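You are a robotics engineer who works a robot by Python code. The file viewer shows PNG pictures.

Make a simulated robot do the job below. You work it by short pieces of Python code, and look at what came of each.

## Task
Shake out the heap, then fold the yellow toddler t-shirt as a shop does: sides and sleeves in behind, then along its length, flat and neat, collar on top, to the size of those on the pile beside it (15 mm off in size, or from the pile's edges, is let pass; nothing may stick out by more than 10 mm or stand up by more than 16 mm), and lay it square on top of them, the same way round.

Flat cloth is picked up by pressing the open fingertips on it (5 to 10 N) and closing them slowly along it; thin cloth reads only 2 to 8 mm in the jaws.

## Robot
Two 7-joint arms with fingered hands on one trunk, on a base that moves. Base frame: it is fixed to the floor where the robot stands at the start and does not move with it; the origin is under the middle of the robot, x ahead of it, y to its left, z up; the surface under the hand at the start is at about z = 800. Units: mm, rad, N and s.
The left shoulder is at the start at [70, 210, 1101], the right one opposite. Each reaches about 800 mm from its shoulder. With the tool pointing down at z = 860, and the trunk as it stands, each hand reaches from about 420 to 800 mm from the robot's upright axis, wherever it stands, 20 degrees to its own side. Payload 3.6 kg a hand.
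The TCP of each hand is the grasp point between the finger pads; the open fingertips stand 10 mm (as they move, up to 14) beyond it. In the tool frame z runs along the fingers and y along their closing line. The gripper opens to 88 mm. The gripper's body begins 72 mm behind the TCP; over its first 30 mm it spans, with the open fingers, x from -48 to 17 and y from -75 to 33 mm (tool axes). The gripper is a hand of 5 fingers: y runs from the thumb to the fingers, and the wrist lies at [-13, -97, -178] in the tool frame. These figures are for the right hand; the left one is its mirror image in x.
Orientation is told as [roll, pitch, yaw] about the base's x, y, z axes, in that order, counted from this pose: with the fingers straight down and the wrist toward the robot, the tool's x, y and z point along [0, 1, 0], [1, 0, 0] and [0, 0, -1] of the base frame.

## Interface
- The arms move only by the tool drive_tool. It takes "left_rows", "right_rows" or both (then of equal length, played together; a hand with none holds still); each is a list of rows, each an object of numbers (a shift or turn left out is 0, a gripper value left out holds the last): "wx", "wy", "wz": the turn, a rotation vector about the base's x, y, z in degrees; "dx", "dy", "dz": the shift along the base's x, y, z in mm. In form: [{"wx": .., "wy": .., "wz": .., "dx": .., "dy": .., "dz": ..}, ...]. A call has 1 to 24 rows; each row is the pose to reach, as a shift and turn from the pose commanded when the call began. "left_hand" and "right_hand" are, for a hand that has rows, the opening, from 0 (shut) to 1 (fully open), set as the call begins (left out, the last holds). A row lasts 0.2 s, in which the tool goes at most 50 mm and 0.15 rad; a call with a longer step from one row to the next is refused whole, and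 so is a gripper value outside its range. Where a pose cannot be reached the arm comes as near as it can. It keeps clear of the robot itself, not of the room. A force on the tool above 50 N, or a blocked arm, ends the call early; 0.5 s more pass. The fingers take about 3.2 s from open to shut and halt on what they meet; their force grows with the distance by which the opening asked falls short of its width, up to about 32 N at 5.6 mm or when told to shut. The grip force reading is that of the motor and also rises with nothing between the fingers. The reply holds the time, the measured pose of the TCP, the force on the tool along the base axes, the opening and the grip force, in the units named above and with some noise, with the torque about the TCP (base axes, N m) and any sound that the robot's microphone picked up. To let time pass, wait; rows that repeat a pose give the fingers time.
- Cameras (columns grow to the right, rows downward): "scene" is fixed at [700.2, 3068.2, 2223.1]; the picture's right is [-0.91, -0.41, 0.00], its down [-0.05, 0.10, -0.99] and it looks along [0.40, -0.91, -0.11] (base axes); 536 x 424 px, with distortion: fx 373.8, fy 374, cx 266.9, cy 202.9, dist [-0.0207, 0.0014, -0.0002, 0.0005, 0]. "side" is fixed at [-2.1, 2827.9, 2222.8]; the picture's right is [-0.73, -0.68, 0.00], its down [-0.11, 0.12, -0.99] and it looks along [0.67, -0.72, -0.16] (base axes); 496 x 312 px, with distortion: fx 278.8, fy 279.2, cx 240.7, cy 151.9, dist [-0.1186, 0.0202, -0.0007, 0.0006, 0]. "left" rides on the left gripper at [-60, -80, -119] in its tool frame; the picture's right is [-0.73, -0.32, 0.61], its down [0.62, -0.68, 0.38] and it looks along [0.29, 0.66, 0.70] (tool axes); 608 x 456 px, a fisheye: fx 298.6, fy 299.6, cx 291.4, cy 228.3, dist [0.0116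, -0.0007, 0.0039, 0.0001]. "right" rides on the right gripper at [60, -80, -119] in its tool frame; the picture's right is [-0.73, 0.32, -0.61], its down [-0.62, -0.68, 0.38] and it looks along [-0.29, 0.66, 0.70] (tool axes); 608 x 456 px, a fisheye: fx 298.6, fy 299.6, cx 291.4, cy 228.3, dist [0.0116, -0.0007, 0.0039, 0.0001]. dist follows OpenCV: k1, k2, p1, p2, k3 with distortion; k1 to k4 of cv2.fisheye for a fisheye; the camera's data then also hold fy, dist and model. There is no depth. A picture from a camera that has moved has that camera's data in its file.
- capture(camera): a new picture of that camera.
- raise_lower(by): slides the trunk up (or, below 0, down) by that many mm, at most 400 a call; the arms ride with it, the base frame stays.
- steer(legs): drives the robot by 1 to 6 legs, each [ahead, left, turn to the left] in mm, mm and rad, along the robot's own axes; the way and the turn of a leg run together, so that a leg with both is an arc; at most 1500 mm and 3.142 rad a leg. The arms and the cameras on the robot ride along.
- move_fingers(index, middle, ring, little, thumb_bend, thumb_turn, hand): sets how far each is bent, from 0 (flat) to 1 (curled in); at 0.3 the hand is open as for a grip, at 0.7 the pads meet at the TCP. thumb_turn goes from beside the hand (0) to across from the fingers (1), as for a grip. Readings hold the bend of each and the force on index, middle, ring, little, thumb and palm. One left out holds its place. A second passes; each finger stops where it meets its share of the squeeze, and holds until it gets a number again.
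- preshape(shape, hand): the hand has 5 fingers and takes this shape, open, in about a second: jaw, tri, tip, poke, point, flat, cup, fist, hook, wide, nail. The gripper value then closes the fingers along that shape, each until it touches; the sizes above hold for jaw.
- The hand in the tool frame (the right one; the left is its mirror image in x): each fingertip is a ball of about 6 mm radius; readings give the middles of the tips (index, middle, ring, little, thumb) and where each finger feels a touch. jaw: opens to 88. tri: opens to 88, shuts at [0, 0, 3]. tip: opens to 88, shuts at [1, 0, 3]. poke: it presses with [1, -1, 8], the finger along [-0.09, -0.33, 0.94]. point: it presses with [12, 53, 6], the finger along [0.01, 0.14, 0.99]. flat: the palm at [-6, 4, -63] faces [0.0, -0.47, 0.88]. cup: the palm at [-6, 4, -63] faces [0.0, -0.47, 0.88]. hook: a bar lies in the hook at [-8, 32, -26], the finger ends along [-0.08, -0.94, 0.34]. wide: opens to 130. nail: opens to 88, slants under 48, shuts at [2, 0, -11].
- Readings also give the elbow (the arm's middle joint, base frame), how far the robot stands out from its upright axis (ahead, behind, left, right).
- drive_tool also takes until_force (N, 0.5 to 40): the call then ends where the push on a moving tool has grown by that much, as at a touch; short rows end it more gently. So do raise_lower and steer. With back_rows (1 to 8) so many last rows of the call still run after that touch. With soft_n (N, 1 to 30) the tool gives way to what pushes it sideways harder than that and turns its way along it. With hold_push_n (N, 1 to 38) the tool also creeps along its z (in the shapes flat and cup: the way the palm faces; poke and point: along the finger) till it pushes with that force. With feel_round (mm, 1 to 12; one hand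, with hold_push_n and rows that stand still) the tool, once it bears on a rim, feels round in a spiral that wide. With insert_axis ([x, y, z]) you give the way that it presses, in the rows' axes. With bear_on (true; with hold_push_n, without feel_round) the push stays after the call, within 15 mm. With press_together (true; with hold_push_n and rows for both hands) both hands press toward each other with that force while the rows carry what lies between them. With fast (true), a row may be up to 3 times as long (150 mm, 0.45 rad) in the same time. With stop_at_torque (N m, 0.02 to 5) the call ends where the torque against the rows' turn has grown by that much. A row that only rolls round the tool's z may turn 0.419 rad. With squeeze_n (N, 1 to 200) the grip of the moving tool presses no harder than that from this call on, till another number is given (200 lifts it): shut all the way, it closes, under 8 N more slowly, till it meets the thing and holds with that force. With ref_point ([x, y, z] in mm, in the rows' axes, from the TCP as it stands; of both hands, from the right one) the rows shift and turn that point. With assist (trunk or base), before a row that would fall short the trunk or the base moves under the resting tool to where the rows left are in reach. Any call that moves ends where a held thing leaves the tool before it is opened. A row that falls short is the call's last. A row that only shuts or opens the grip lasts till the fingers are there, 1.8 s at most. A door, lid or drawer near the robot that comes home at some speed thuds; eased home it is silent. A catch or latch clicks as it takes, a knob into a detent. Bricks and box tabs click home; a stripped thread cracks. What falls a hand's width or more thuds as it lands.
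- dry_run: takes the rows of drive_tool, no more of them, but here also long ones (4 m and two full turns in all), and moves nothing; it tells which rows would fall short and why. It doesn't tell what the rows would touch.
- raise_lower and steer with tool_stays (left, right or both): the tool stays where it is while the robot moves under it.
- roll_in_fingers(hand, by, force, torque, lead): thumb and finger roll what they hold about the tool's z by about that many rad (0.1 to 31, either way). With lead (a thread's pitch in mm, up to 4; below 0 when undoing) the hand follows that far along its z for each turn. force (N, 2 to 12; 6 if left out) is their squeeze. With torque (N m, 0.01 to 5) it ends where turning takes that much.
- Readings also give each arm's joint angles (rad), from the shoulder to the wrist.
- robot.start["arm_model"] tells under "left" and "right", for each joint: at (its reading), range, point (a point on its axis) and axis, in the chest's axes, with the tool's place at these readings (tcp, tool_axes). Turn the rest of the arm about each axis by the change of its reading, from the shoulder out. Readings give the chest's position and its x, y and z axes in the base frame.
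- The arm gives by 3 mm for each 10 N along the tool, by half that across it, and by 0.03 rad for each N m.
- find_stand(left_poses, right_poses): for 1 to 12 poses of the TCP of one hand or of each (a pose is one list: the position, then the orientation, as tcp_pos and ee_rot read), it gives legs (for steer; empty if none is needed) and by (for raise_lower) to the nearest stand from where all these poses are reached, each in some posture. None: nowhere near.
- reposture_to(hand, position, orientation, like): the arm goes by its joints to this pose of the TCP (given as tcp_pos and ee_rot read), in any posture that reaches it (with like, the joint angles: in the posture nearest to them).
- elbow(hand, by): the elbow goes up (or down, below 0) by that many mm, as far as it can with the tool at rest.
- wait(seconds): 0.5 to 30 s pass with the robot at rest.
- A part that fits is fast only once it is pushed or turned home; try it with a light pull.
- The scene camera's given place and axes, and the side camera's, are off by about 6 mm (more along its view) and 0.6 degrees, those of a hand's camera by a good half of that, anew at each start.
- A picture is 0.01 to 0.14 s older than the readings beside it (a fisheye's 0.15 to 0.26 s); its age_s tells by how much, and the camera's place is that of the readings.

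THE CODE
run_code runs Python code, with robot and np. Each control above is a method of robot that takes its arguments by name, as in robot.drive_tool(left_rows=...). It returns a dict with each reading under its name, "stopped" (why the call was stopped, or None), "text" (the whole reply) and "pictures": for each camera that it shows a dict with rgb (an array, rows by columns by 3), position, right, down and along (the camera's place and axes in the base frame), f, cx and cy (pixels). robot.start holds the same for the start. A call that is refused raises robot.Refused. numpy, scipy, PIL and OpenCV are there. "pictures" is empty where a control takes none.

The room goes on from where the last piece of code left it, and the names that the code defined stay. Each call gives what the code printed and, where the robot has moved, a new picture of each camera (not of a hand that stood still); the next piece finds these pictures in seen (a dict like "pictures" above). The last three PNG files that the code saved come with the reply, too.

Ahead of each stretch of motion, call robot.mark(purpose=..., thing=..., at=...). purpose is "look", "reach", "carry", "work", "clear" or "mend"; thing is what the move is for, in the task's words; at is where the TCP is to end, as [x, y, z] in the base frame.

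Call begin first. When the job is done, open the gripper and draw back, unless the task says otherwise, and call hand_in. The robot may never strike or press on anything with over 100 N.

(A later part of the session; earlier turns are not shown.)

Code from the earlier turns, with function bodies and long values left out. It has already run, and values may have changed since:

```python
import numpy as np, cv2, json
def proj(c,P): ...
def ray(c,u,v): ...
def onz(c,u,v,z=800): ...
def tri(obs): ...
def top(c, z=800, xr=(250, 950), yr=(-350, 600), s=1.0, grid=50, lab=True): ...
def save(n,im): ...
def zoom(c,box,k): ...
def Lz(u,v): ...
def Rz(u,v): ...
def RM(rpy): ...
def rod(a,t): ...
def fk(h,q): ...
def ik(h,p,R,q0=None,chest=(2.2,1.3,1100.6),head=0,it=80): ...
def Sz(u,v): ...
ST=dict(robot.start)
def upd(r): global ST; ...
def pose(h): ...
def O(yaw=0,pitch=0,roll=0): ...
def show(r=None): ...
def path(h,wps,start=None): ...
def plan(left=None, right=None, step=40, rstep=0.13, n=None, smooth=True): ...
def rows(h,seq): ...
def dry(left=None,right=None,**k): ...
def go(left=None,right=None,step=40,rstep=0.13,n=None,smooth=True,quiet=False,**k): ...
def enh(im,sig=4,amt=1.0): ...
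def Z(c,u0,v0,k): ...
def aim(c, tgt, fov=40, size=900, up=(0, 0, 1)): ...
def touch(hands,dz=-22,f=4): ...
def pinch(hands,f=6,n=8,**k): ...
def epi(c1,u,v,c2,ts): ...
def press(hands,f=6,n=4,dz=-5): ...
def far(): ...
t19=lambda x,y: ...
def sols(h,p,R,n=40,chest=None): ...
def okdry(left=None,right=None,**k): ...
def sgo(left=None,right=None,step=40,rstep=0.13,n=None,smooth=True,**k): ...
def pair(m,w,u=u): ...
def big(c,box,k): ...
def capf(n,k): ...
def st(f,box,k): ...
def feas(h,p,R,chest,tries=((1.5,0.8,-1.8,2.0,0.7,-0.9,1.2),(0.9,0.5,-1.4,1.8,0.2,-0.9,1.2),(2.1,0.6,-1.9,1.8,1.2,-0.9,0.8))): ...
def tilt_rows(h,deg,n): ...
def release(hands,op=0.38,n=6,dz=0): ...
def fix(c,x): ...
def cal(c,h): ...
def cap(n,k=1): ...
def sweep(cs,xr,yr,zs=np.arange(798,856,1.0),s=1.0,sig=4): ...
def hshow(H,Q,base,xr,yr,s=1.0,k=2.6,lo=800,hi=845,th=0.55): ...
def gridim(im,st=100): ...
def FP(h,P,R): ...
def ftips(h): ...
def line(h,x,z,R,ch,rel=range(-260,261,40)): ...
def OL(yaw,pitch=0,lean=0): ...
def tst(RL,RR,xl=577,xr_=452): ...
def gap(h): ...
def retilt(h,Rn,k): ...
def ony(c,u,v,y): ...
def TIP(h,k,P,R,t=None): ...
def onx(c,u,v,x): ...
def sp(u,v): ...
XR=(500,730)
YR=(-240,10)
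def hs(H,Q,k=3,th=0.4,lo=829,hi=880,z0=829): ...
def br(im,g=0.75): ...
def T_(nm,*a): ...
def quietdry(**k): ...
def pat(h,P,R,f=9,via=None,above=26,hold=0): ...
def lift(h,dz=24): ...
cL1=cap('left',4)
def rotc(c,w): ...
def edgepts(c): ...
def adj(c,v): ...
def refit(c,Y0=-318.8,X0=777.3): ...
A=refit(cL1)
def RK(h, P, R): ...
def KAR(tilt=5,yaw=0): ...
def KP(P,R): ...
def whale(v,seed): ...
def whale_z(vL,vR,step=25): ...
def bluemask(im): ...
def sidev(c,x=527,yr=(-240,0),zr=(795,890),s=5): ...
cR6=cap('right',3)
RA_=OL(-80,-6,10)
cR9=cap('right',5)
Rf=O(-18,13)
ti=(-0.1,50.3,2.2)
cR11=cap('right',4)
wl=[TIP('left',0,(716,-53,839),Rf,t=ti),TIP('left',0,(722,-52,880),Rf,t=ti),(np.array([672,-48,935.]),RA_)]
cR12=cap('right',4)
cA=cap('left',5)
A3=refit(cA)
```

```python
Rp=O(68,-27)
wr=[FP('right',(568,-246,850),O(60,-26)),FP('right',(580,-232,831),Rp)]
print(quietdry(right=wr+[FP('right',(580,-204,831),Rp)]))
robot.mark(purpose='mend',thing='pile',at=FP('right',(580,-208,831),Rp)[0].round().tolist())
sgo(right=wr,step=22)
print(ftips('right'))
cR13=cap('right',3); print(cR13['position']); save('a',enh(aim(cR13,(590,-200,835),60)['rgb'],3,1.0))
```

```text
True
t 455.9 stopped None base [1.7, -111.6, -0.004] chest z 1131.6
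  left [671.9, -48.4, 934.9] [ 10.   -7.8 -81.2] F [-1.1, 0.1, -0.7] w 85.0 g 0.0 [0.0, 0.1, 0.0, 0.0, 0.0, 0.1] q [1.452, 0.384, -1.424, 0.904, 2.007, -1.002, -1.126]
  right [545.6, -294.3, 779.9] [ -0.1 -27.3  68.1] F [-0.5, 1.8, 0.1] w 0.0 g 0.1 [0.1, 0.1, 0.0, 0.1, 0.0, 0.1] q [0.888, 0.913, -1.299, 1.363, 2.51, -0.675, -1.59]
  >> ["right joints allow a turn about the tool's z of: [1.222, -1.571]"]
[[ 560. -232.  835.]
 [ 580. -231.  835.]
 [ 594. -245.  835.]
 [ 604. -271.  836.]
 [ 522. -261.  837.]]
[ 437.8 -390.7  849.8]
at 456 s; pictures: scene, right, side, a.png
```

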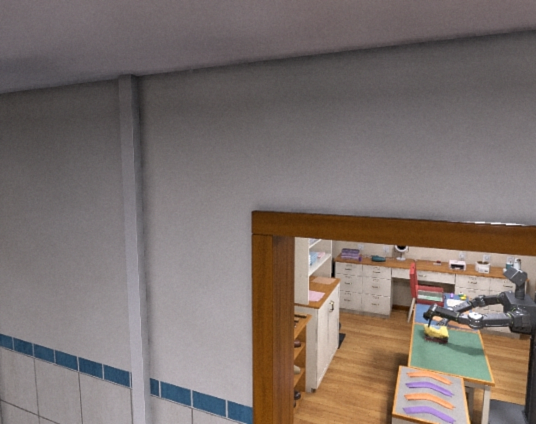

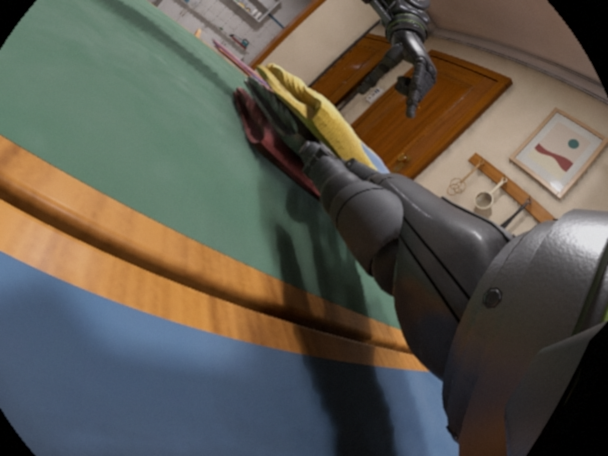

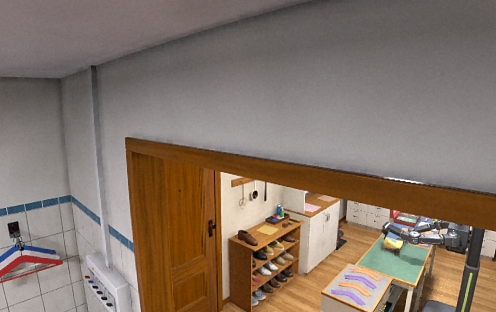

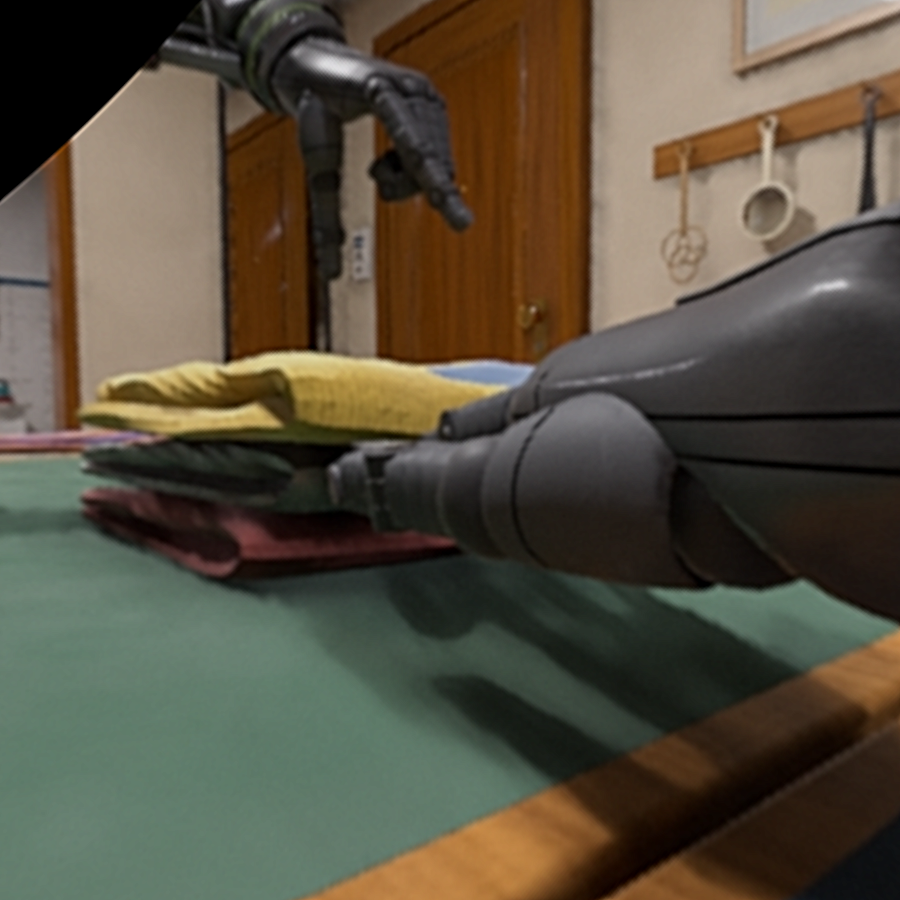

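```python
def collar(cs_):
    return np.hstack([top(c,z=830,xr=(505,715),yr=(-60,10),s=4.5,grid=10) for c in cs_])
go(right=[FP('right',(580,-227,828),Rp),FP('right',(580,-214,828),Rp)],step=4,until_force=3)
print(ftips('right'),ST['right_finger forces'])
cA4=cap('left',4); save('a',collar([cL1,cA,cA4]))
```

```text
t 457.4 stopped None base [1.7, -111.6, -0.004] chest z 1132.5
  left [672.0, -48.3, 934.7] [ 10.   -7.8 -81.2] F [-0.8, 0.3, -0.6] w 85.0 g 0.1 [0.0, 0.0, 0.0, 0.1, 0.0, 0.0] q [1.449, 0.382, -1.424, 0.901, 2.007, -1.002, -1.127]
  right [545.6, -277.2, 776.8] [ -0.1 -26.6  68. ] F [-0.5, 1.1, 0.0] w 0.0 g 0.1 [0.0, 0.8, 0.0, 0.1, 0.0, 0.0] q [0.864, 0.881, -1.267, 1.384, 2.417, -0.644, -1.513]
  >> ["right joints allow a turn about the tool's z of: [1.047, -1.745]"]
[[ 560. -214.  831.]
 [ 580. -213.  831.]
 [ 595. -227.  831.]
 [ 605. -253.  832.]
 [ 523. -243.  834.]] [0.0, 0.8, 0.0, 0.1, 0.0, 0.0]
at 457 s; pictures: scene, right, side, a.png
```

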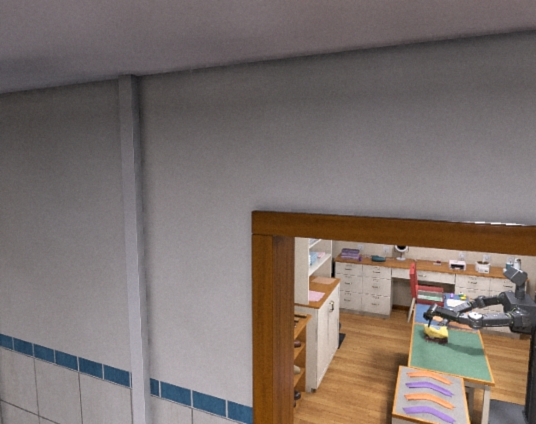

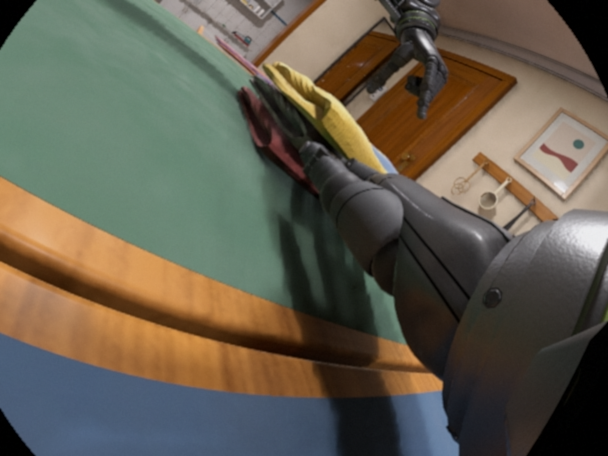

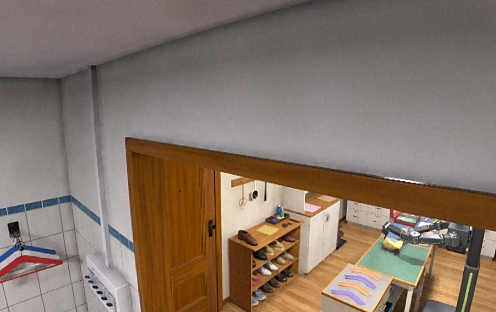

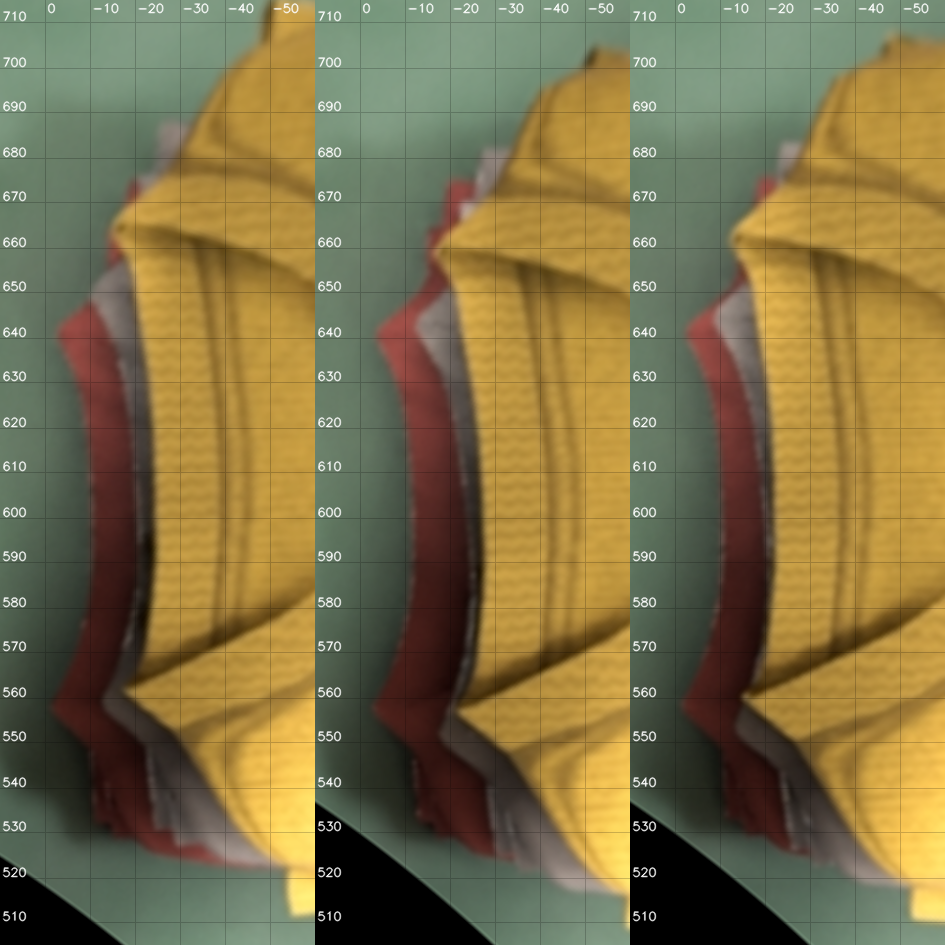

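```python
go(right=[FP('right',(580,-211,828),Rp)],step=1.5,until_force=3)
wr=[FP('right',(580,-236,828),Rp),FP('right',(575,-262,850),O(66,-26)),FP('right',(575,-275,868),O(64,-25))]
robot.mark(purpose='clear',thing='pile',at=wr[-1][0].round().tolist())
sgo(right=wr,step=18,quiet=True); upd(robot.wait(seconds=0.5))
cA5=cap('left',5); A5=refit(cA5); cR14=cap('right',5); print(cR14['position'])
save('a',collar([A,A3,A5]))
save('b',top(A5,z=850,xr=(490,730),yr=(-250,10),s=4,grid=10))
vR=aim(cR14,(600,-150,840),44); save('c',enh(vR['rgb'],4,1.0))
```

```text
t 458.4 stopped None base [1.7, -111.6, -0.004] chest z 1132.5
  left [671.9, -48.3, 934.7] [ 10.   -7.8 -81.1] F [-0.7, 0.0, -0.5] w 85.0 g 0.0 [0.0, 0.0, 0.0, 0.1, 0.0, 0.0] q [1.449, 0.382, -1.424, 0.901, 2.007, -1.002, -1.129]
  right [545.5, -273.7, 776.7] [  0.  -26.8  67.9] F [-0.1, 0.6, 0.3] w 0.0 g 0.1 [0.1, 1.0, 0.0, 0.0, 0.1, 0.1] q [0.862, 0.876, -1.265, 1.386, 2.416, -0.639, -1.511]
  >> ["right joints allow a turn about the tool's z of: [1.047, -1.745]"]
[-0.09, -0.14, 0.11, 0.29, 0.12, 0.01] 0.27
[ 422.3 -422.9  893.7]
at 460 s; pictures: scene, right, side, a.png, b.png, c.png
```

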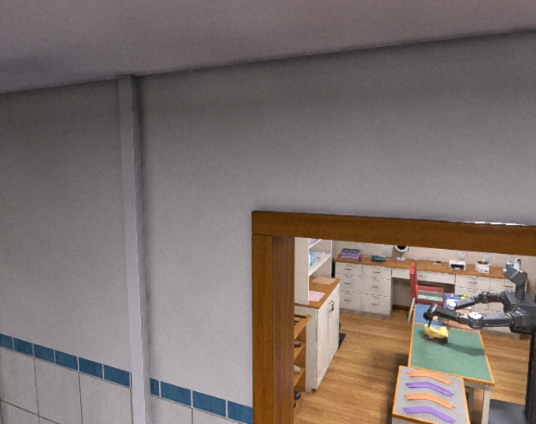

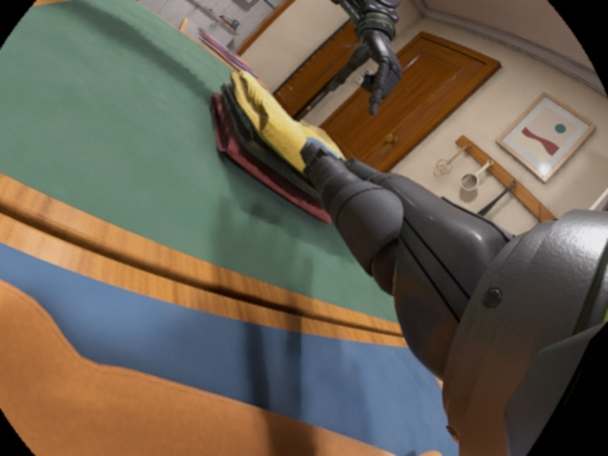

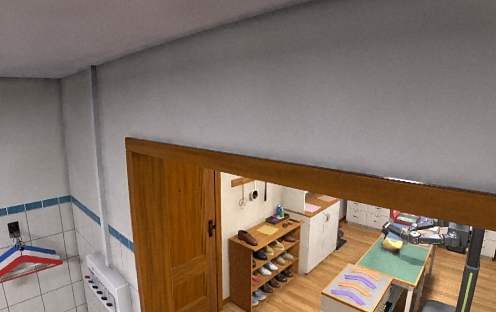

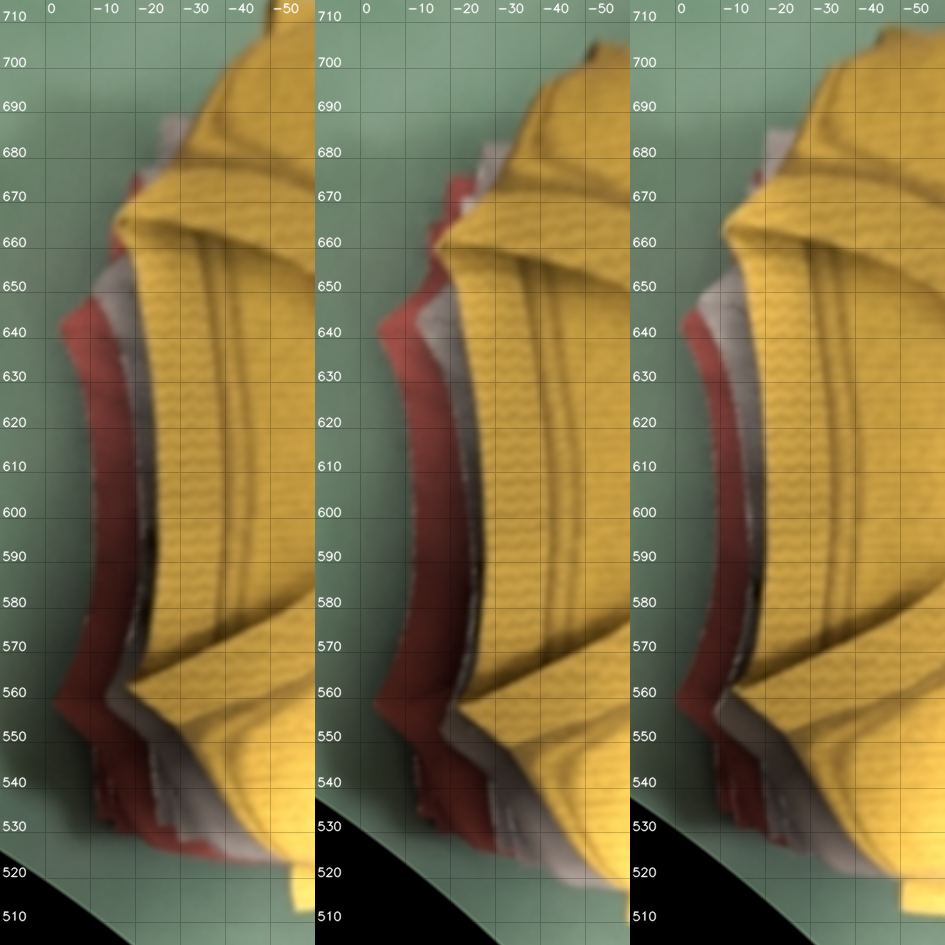

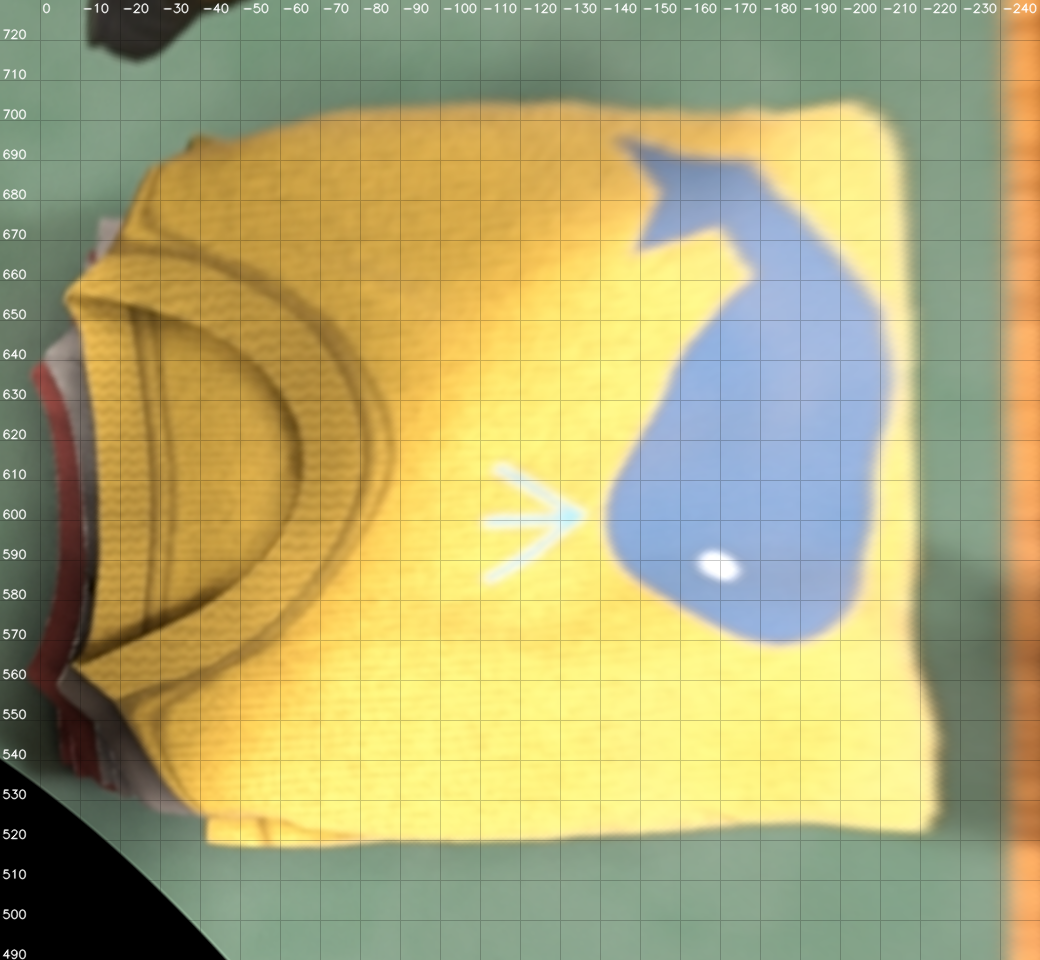

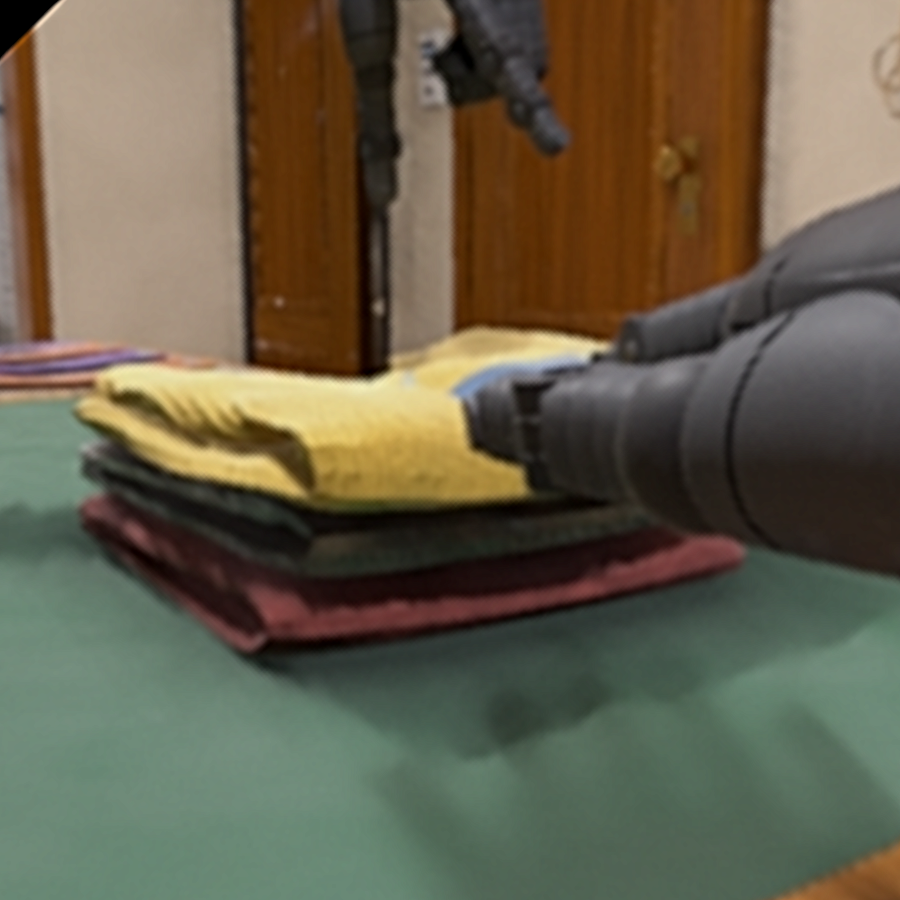

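```python
pl_,Rl=pose('left')
wl=[(pl_+[-70,6,6],Rl)]
wr=[FP('right',(580,-290,950),O(60,-16))]
robot.mark(purpose='clear',thing='yellow toddler t-shirt',at=wl[-1][0].round().tolist())
sgo(left=wl,right=wr,step=25,quiet=True); upd(robot.wait(seconds=0.5))
cC=cap('left',5); C5=refit(cC); cR15=cap('right',5); print(C5['position'],cR15['position'])
H,Q=sweep([A5,C5],XR,YR,zs=np.arange(826,884,1.0),sig=3.5)
save('a',hs(H,Q,k=4,lo=835,hi=878,z0=800,th=0.45))
save('b',top(C5,z=850,xr=(490,730),yr=(-250,10),s=4,grid=10))
vR=aim(cR15,(605,-130,840),44); save('c',enh(vR['rgb'],4,1.0))
```

```text
[-0.13, -0.13, 0.15, 0.51, 0.14, 0.27] 0.38
[ 509.7   41.  1035. ] [ 420.3 -420.9 1007.1]
at 462 s; pictures: scene, right, left, side, a.png, b.png, c.png
```

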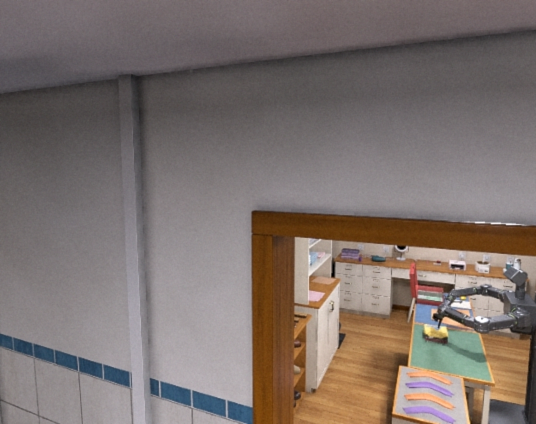

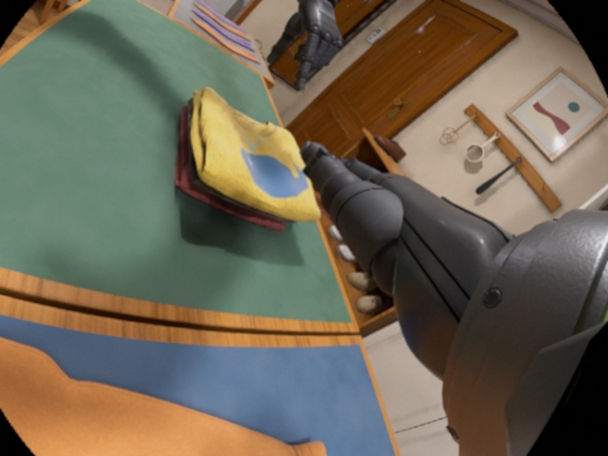

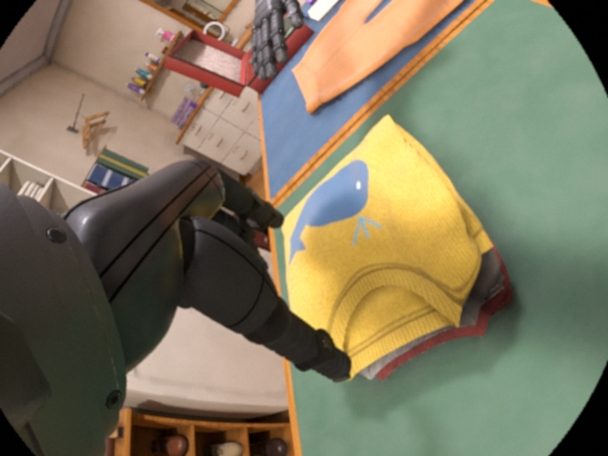

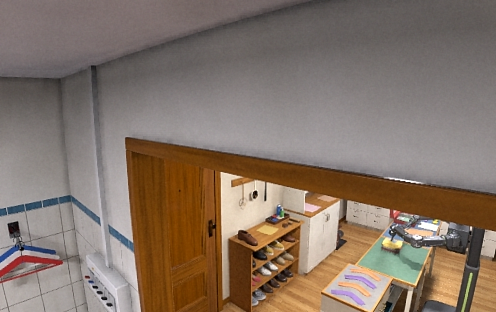

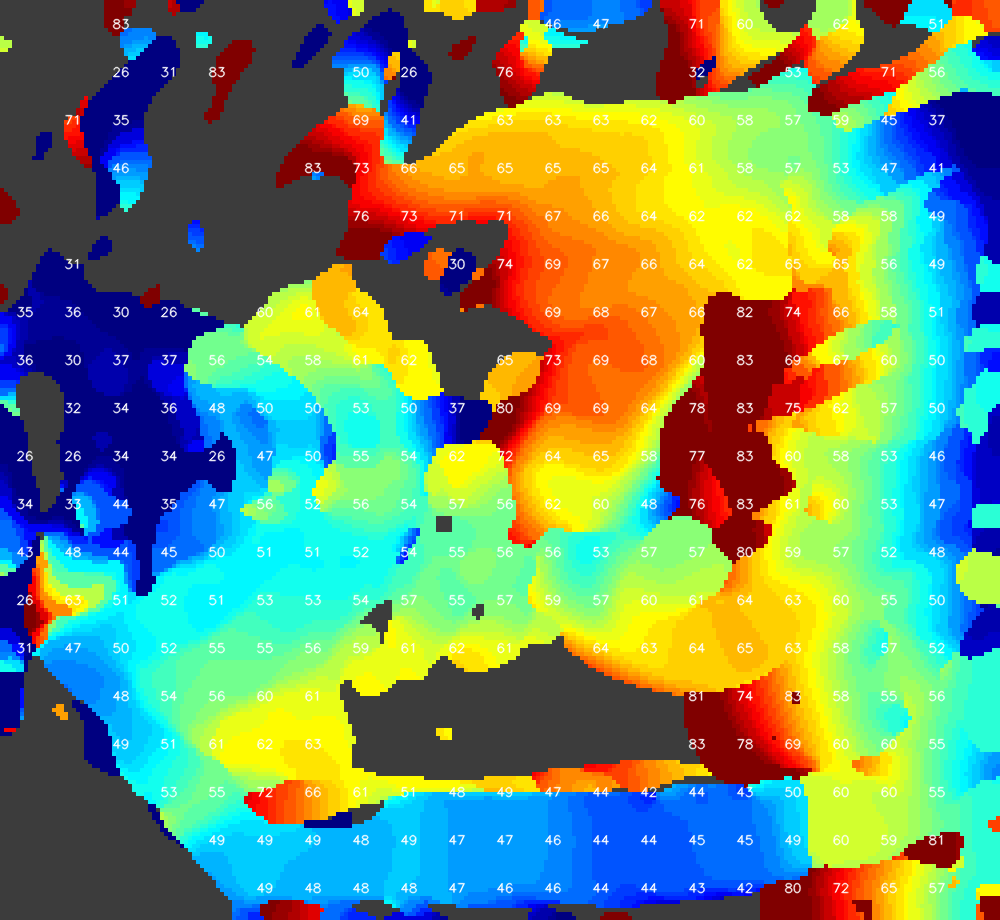

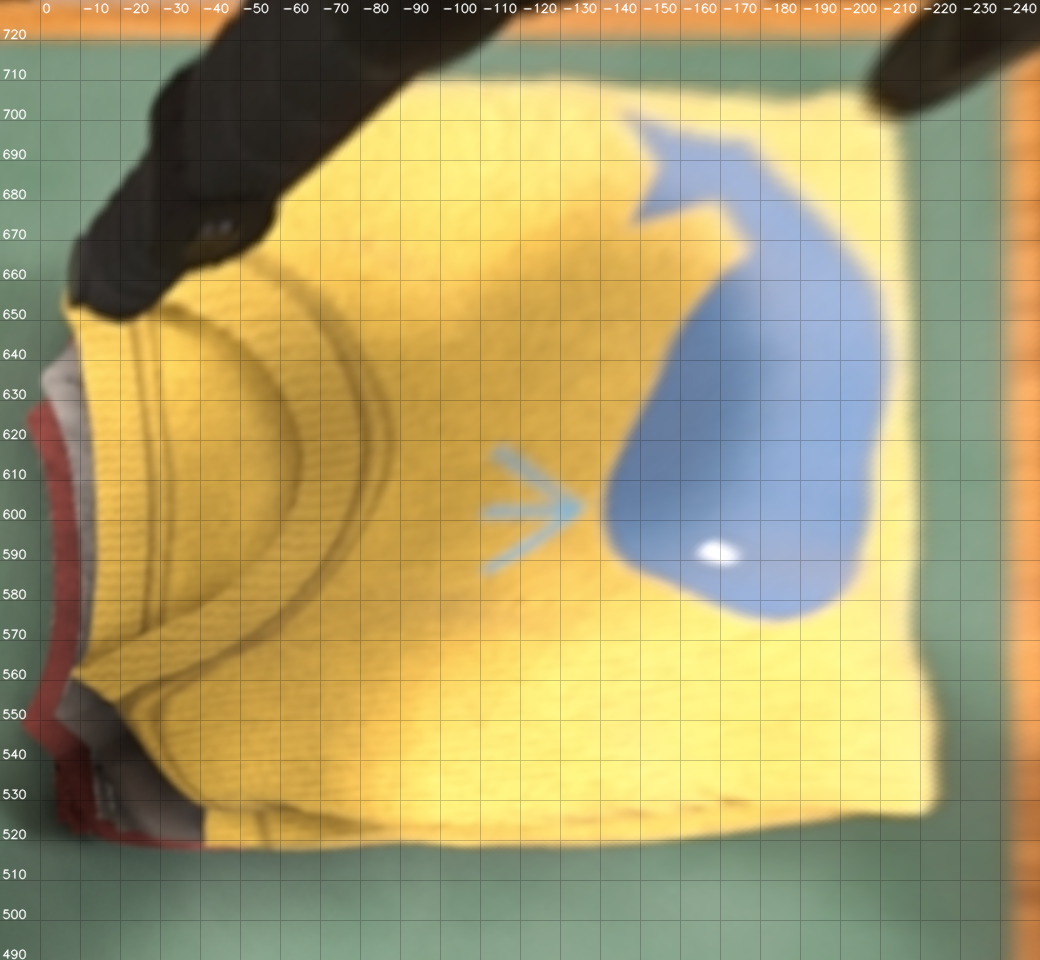

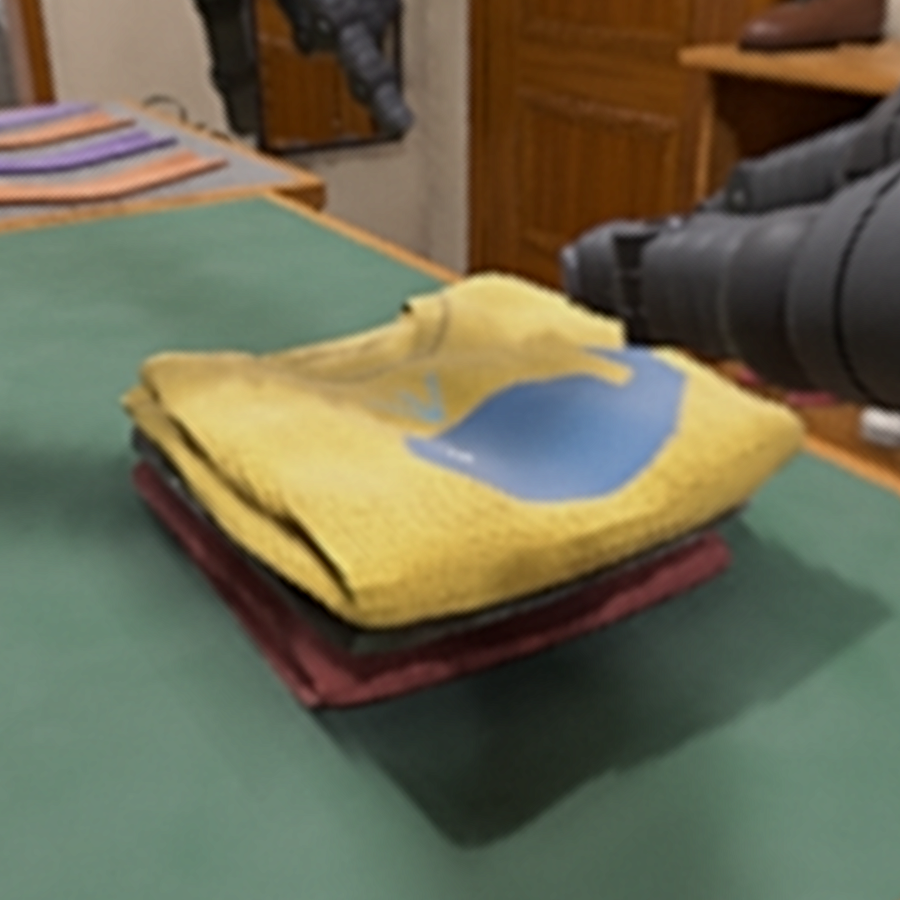

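```python
Rn=OL(-86,-15,20); tt=(-0.2,-49.9,0.7)
wl=[TIP('left',4,(520,-42,895),Rn,t=tt),TIP('left',4,(503,-47,866),Rn,t=tt),TIP('left',4,(504,-48,850.5),Rn,t=tt)]
print(quietdry(left=wl+[TIP('left',4,(528,-48,850.5),Rn,t=tt)]))
for p_,R_ in plan(wl,None,step=25)['left']:
    print((p_+np.array(ST['left_fingertips'])@R_.T).round()[[0,1,4]].tolist())
robot.mark(purpose='reach',thing='yellow toddler t-shirt',at=wl[-1][0].round().tolist())
sgo(left=wl,step=22)
print(ftips('left'))
cN3=cap('left',3); cR16=cap('right',4)
save('a',aim(cN3,(535,-50,848),50)['rgb']); save('b',enh(aim(cR16,(545,-70,848),20)['rgb'],5,1.0)); print(cN3['position'])
```

```text
True
[[586.0, -103.0, 944.0], [577.0, -47.0, 979.0], [574.0, -8.0, 930.0]]
[[565.0, -115.0, 940.0], [557.0, -58.0, 973.0], [556.0, -20.0, 923.0]]
[[546.0, -125.0, 933.0], [538.0, -67.0, 965.0], [541.0, -30.0, 914.0]]
[[529.0, -132.0, 925.0], [522.0, -73.0, 954.0], [528.0, -38.0, 903.0]]
[[514.0, -137.0, 915.0], [507.0, -77.0, 943.0], [516.0, -43.0, 891.0]]
[[502.0, -140.0, 895.0], [495.0, -81.0, 923.0], [504.0, -46.0, 872.0]]
[[502.0, -142.0, 874.0], [496.0, -82.0, 902.0], [504.0, -48.0, 850.0]]
t 464.8 stopped None base [1.7, -111.6, -0.004] chest z 1132.7
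  left [502.9, -96.4, 864.6] [ 20.3 -15.5 -91.4] F [-0.1, 0.2, -0.5] w 85.0 g 0.0 [0.1, 0.1, 0.0, 0.0, 0.1, 0.0] q [1.279, 0.759, -1.607, 1.843, 1.573, -0.443, -0.745]
  right [532.9, -354.9, 913.4] [ -0.2 -16.2  59.9] F [0.0, 1.3, -0.4] w 0.0 g 0.0 [0.0, 0.1, 0.1, 0.0, 0.0, 0.0] q [1.236, 1.199, -1.379, 1.707, 2.096, -0.73, -0.876]
  >> ["left joints allow a turn about the tool's z of: [3.84, 0.0]"]
[[ 502. -142.  874.]
 [ 496.  -83.  902.]
 [ 507.  -78.  912.]
 [ 514.  -74.  920.]
 [ 504.  -49.  851.]]
[409.    9.7 929.7]
at 465 s; pictures: scene, left, side, a.png, b.png
```

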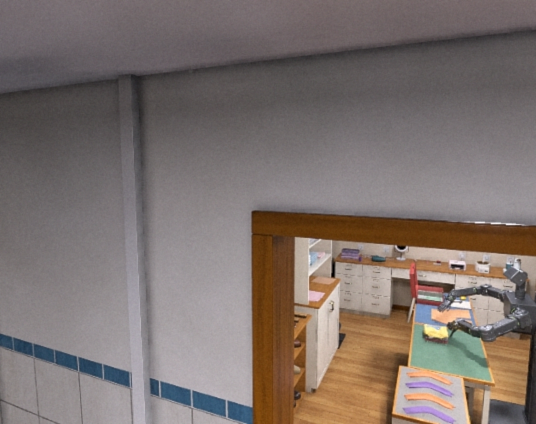

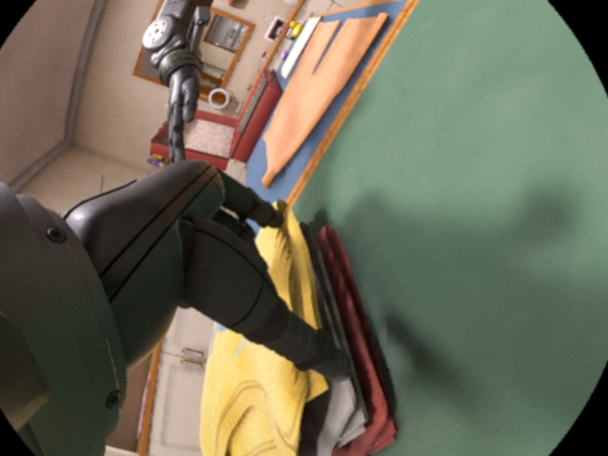

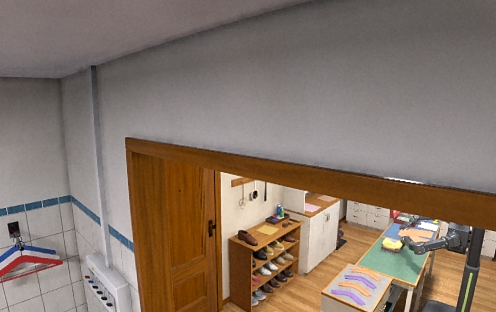

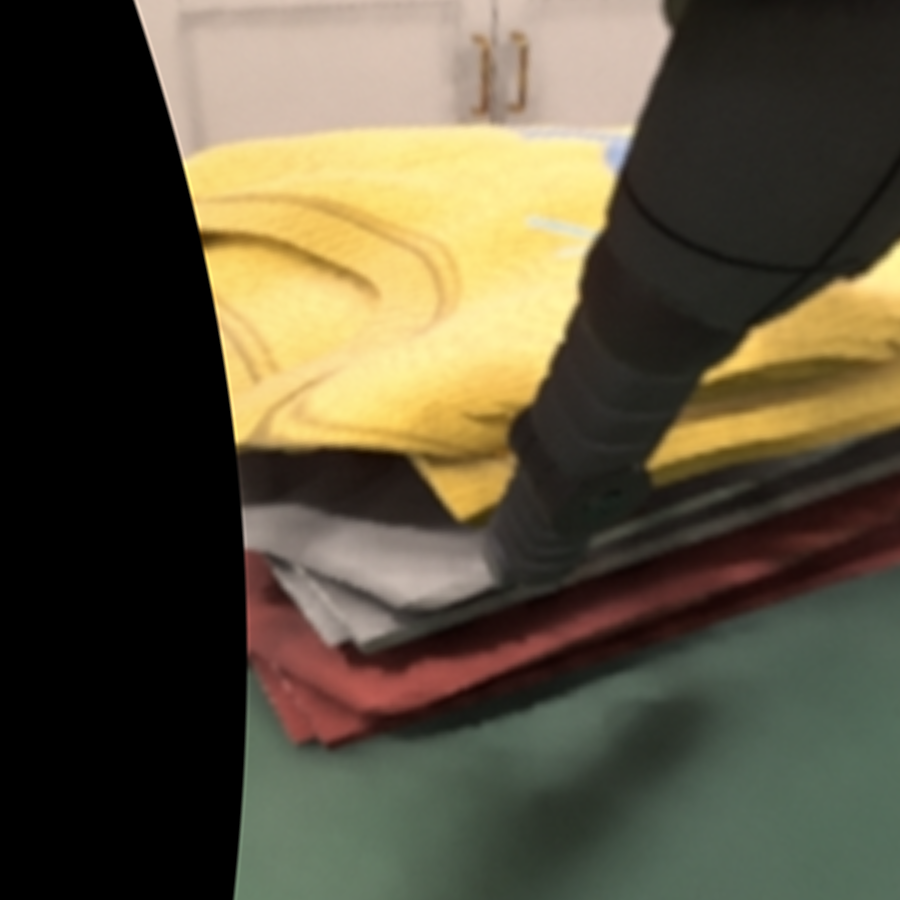

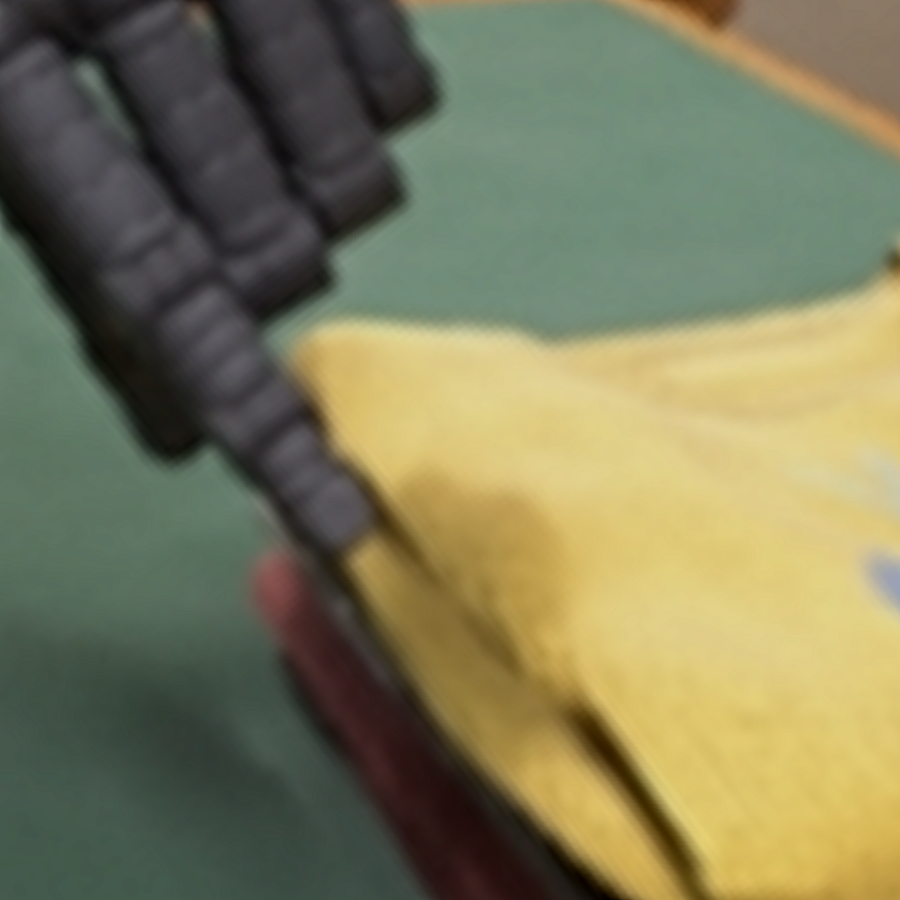

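```python
wl=[TIP('left',4,(525,-48,850),Rn,t=tt)]
robot.mark(purpose='work',thing='yellow toddler t-shirt',at=wl[-1][0].round().tolist())
go(left=wl,step=4,until_force=4)
print(ftips('left'))
cN4=cap('left',3); cR17=cap('right',4)
save('a',np.hstack([aim(c,(535,-50,848),50)['rgb'] for c in (cN3,cN4)])); save('b',np.hstack([enh(aim(c,(590,-110,840),36,size=750)['rgb'],4,1.0) for c in (cR16,cR17)]))
```

```text
t 466.6 stopped None base [1.7, -111.6, -0.002] chest z 1132.7
  left [523.9, -95.4, 864.6] [ 20.7 -15.2 -91.6] F [-0.9, -0.3, -0.9] w 85.0 g 0.1 [0.1, 0.0, 0.0, 0.0, 0.0, 0.0] q [1.265, 0.726, -1.571, 1.756, 1.663, -0.476, -0.86]
  right [532.9, -354.9, 913.4] [ -0.2 -16.2  59.9] F [-0.3, 1.0, -0.3] w 0.0 g 0.1 [0.0, 0.0, 0.1, 0.0, 0.0, 0.1] q [1.236, 1.199, -1.379, 1.707, 2.096, -0.73, -0.876]
  >> ["left joints allow a turn about the tool's z of: [2.967, 0.0]"]
[[ 523. -141.  874.]
 [ 517.  -82.  902.]
 [ 528.  -77.  912.]
 [ 535.  -73.  920.]
 [ 525.  -47.  851.]]
at 467 s; pictures: scene, left, side, a.png, b.png
```

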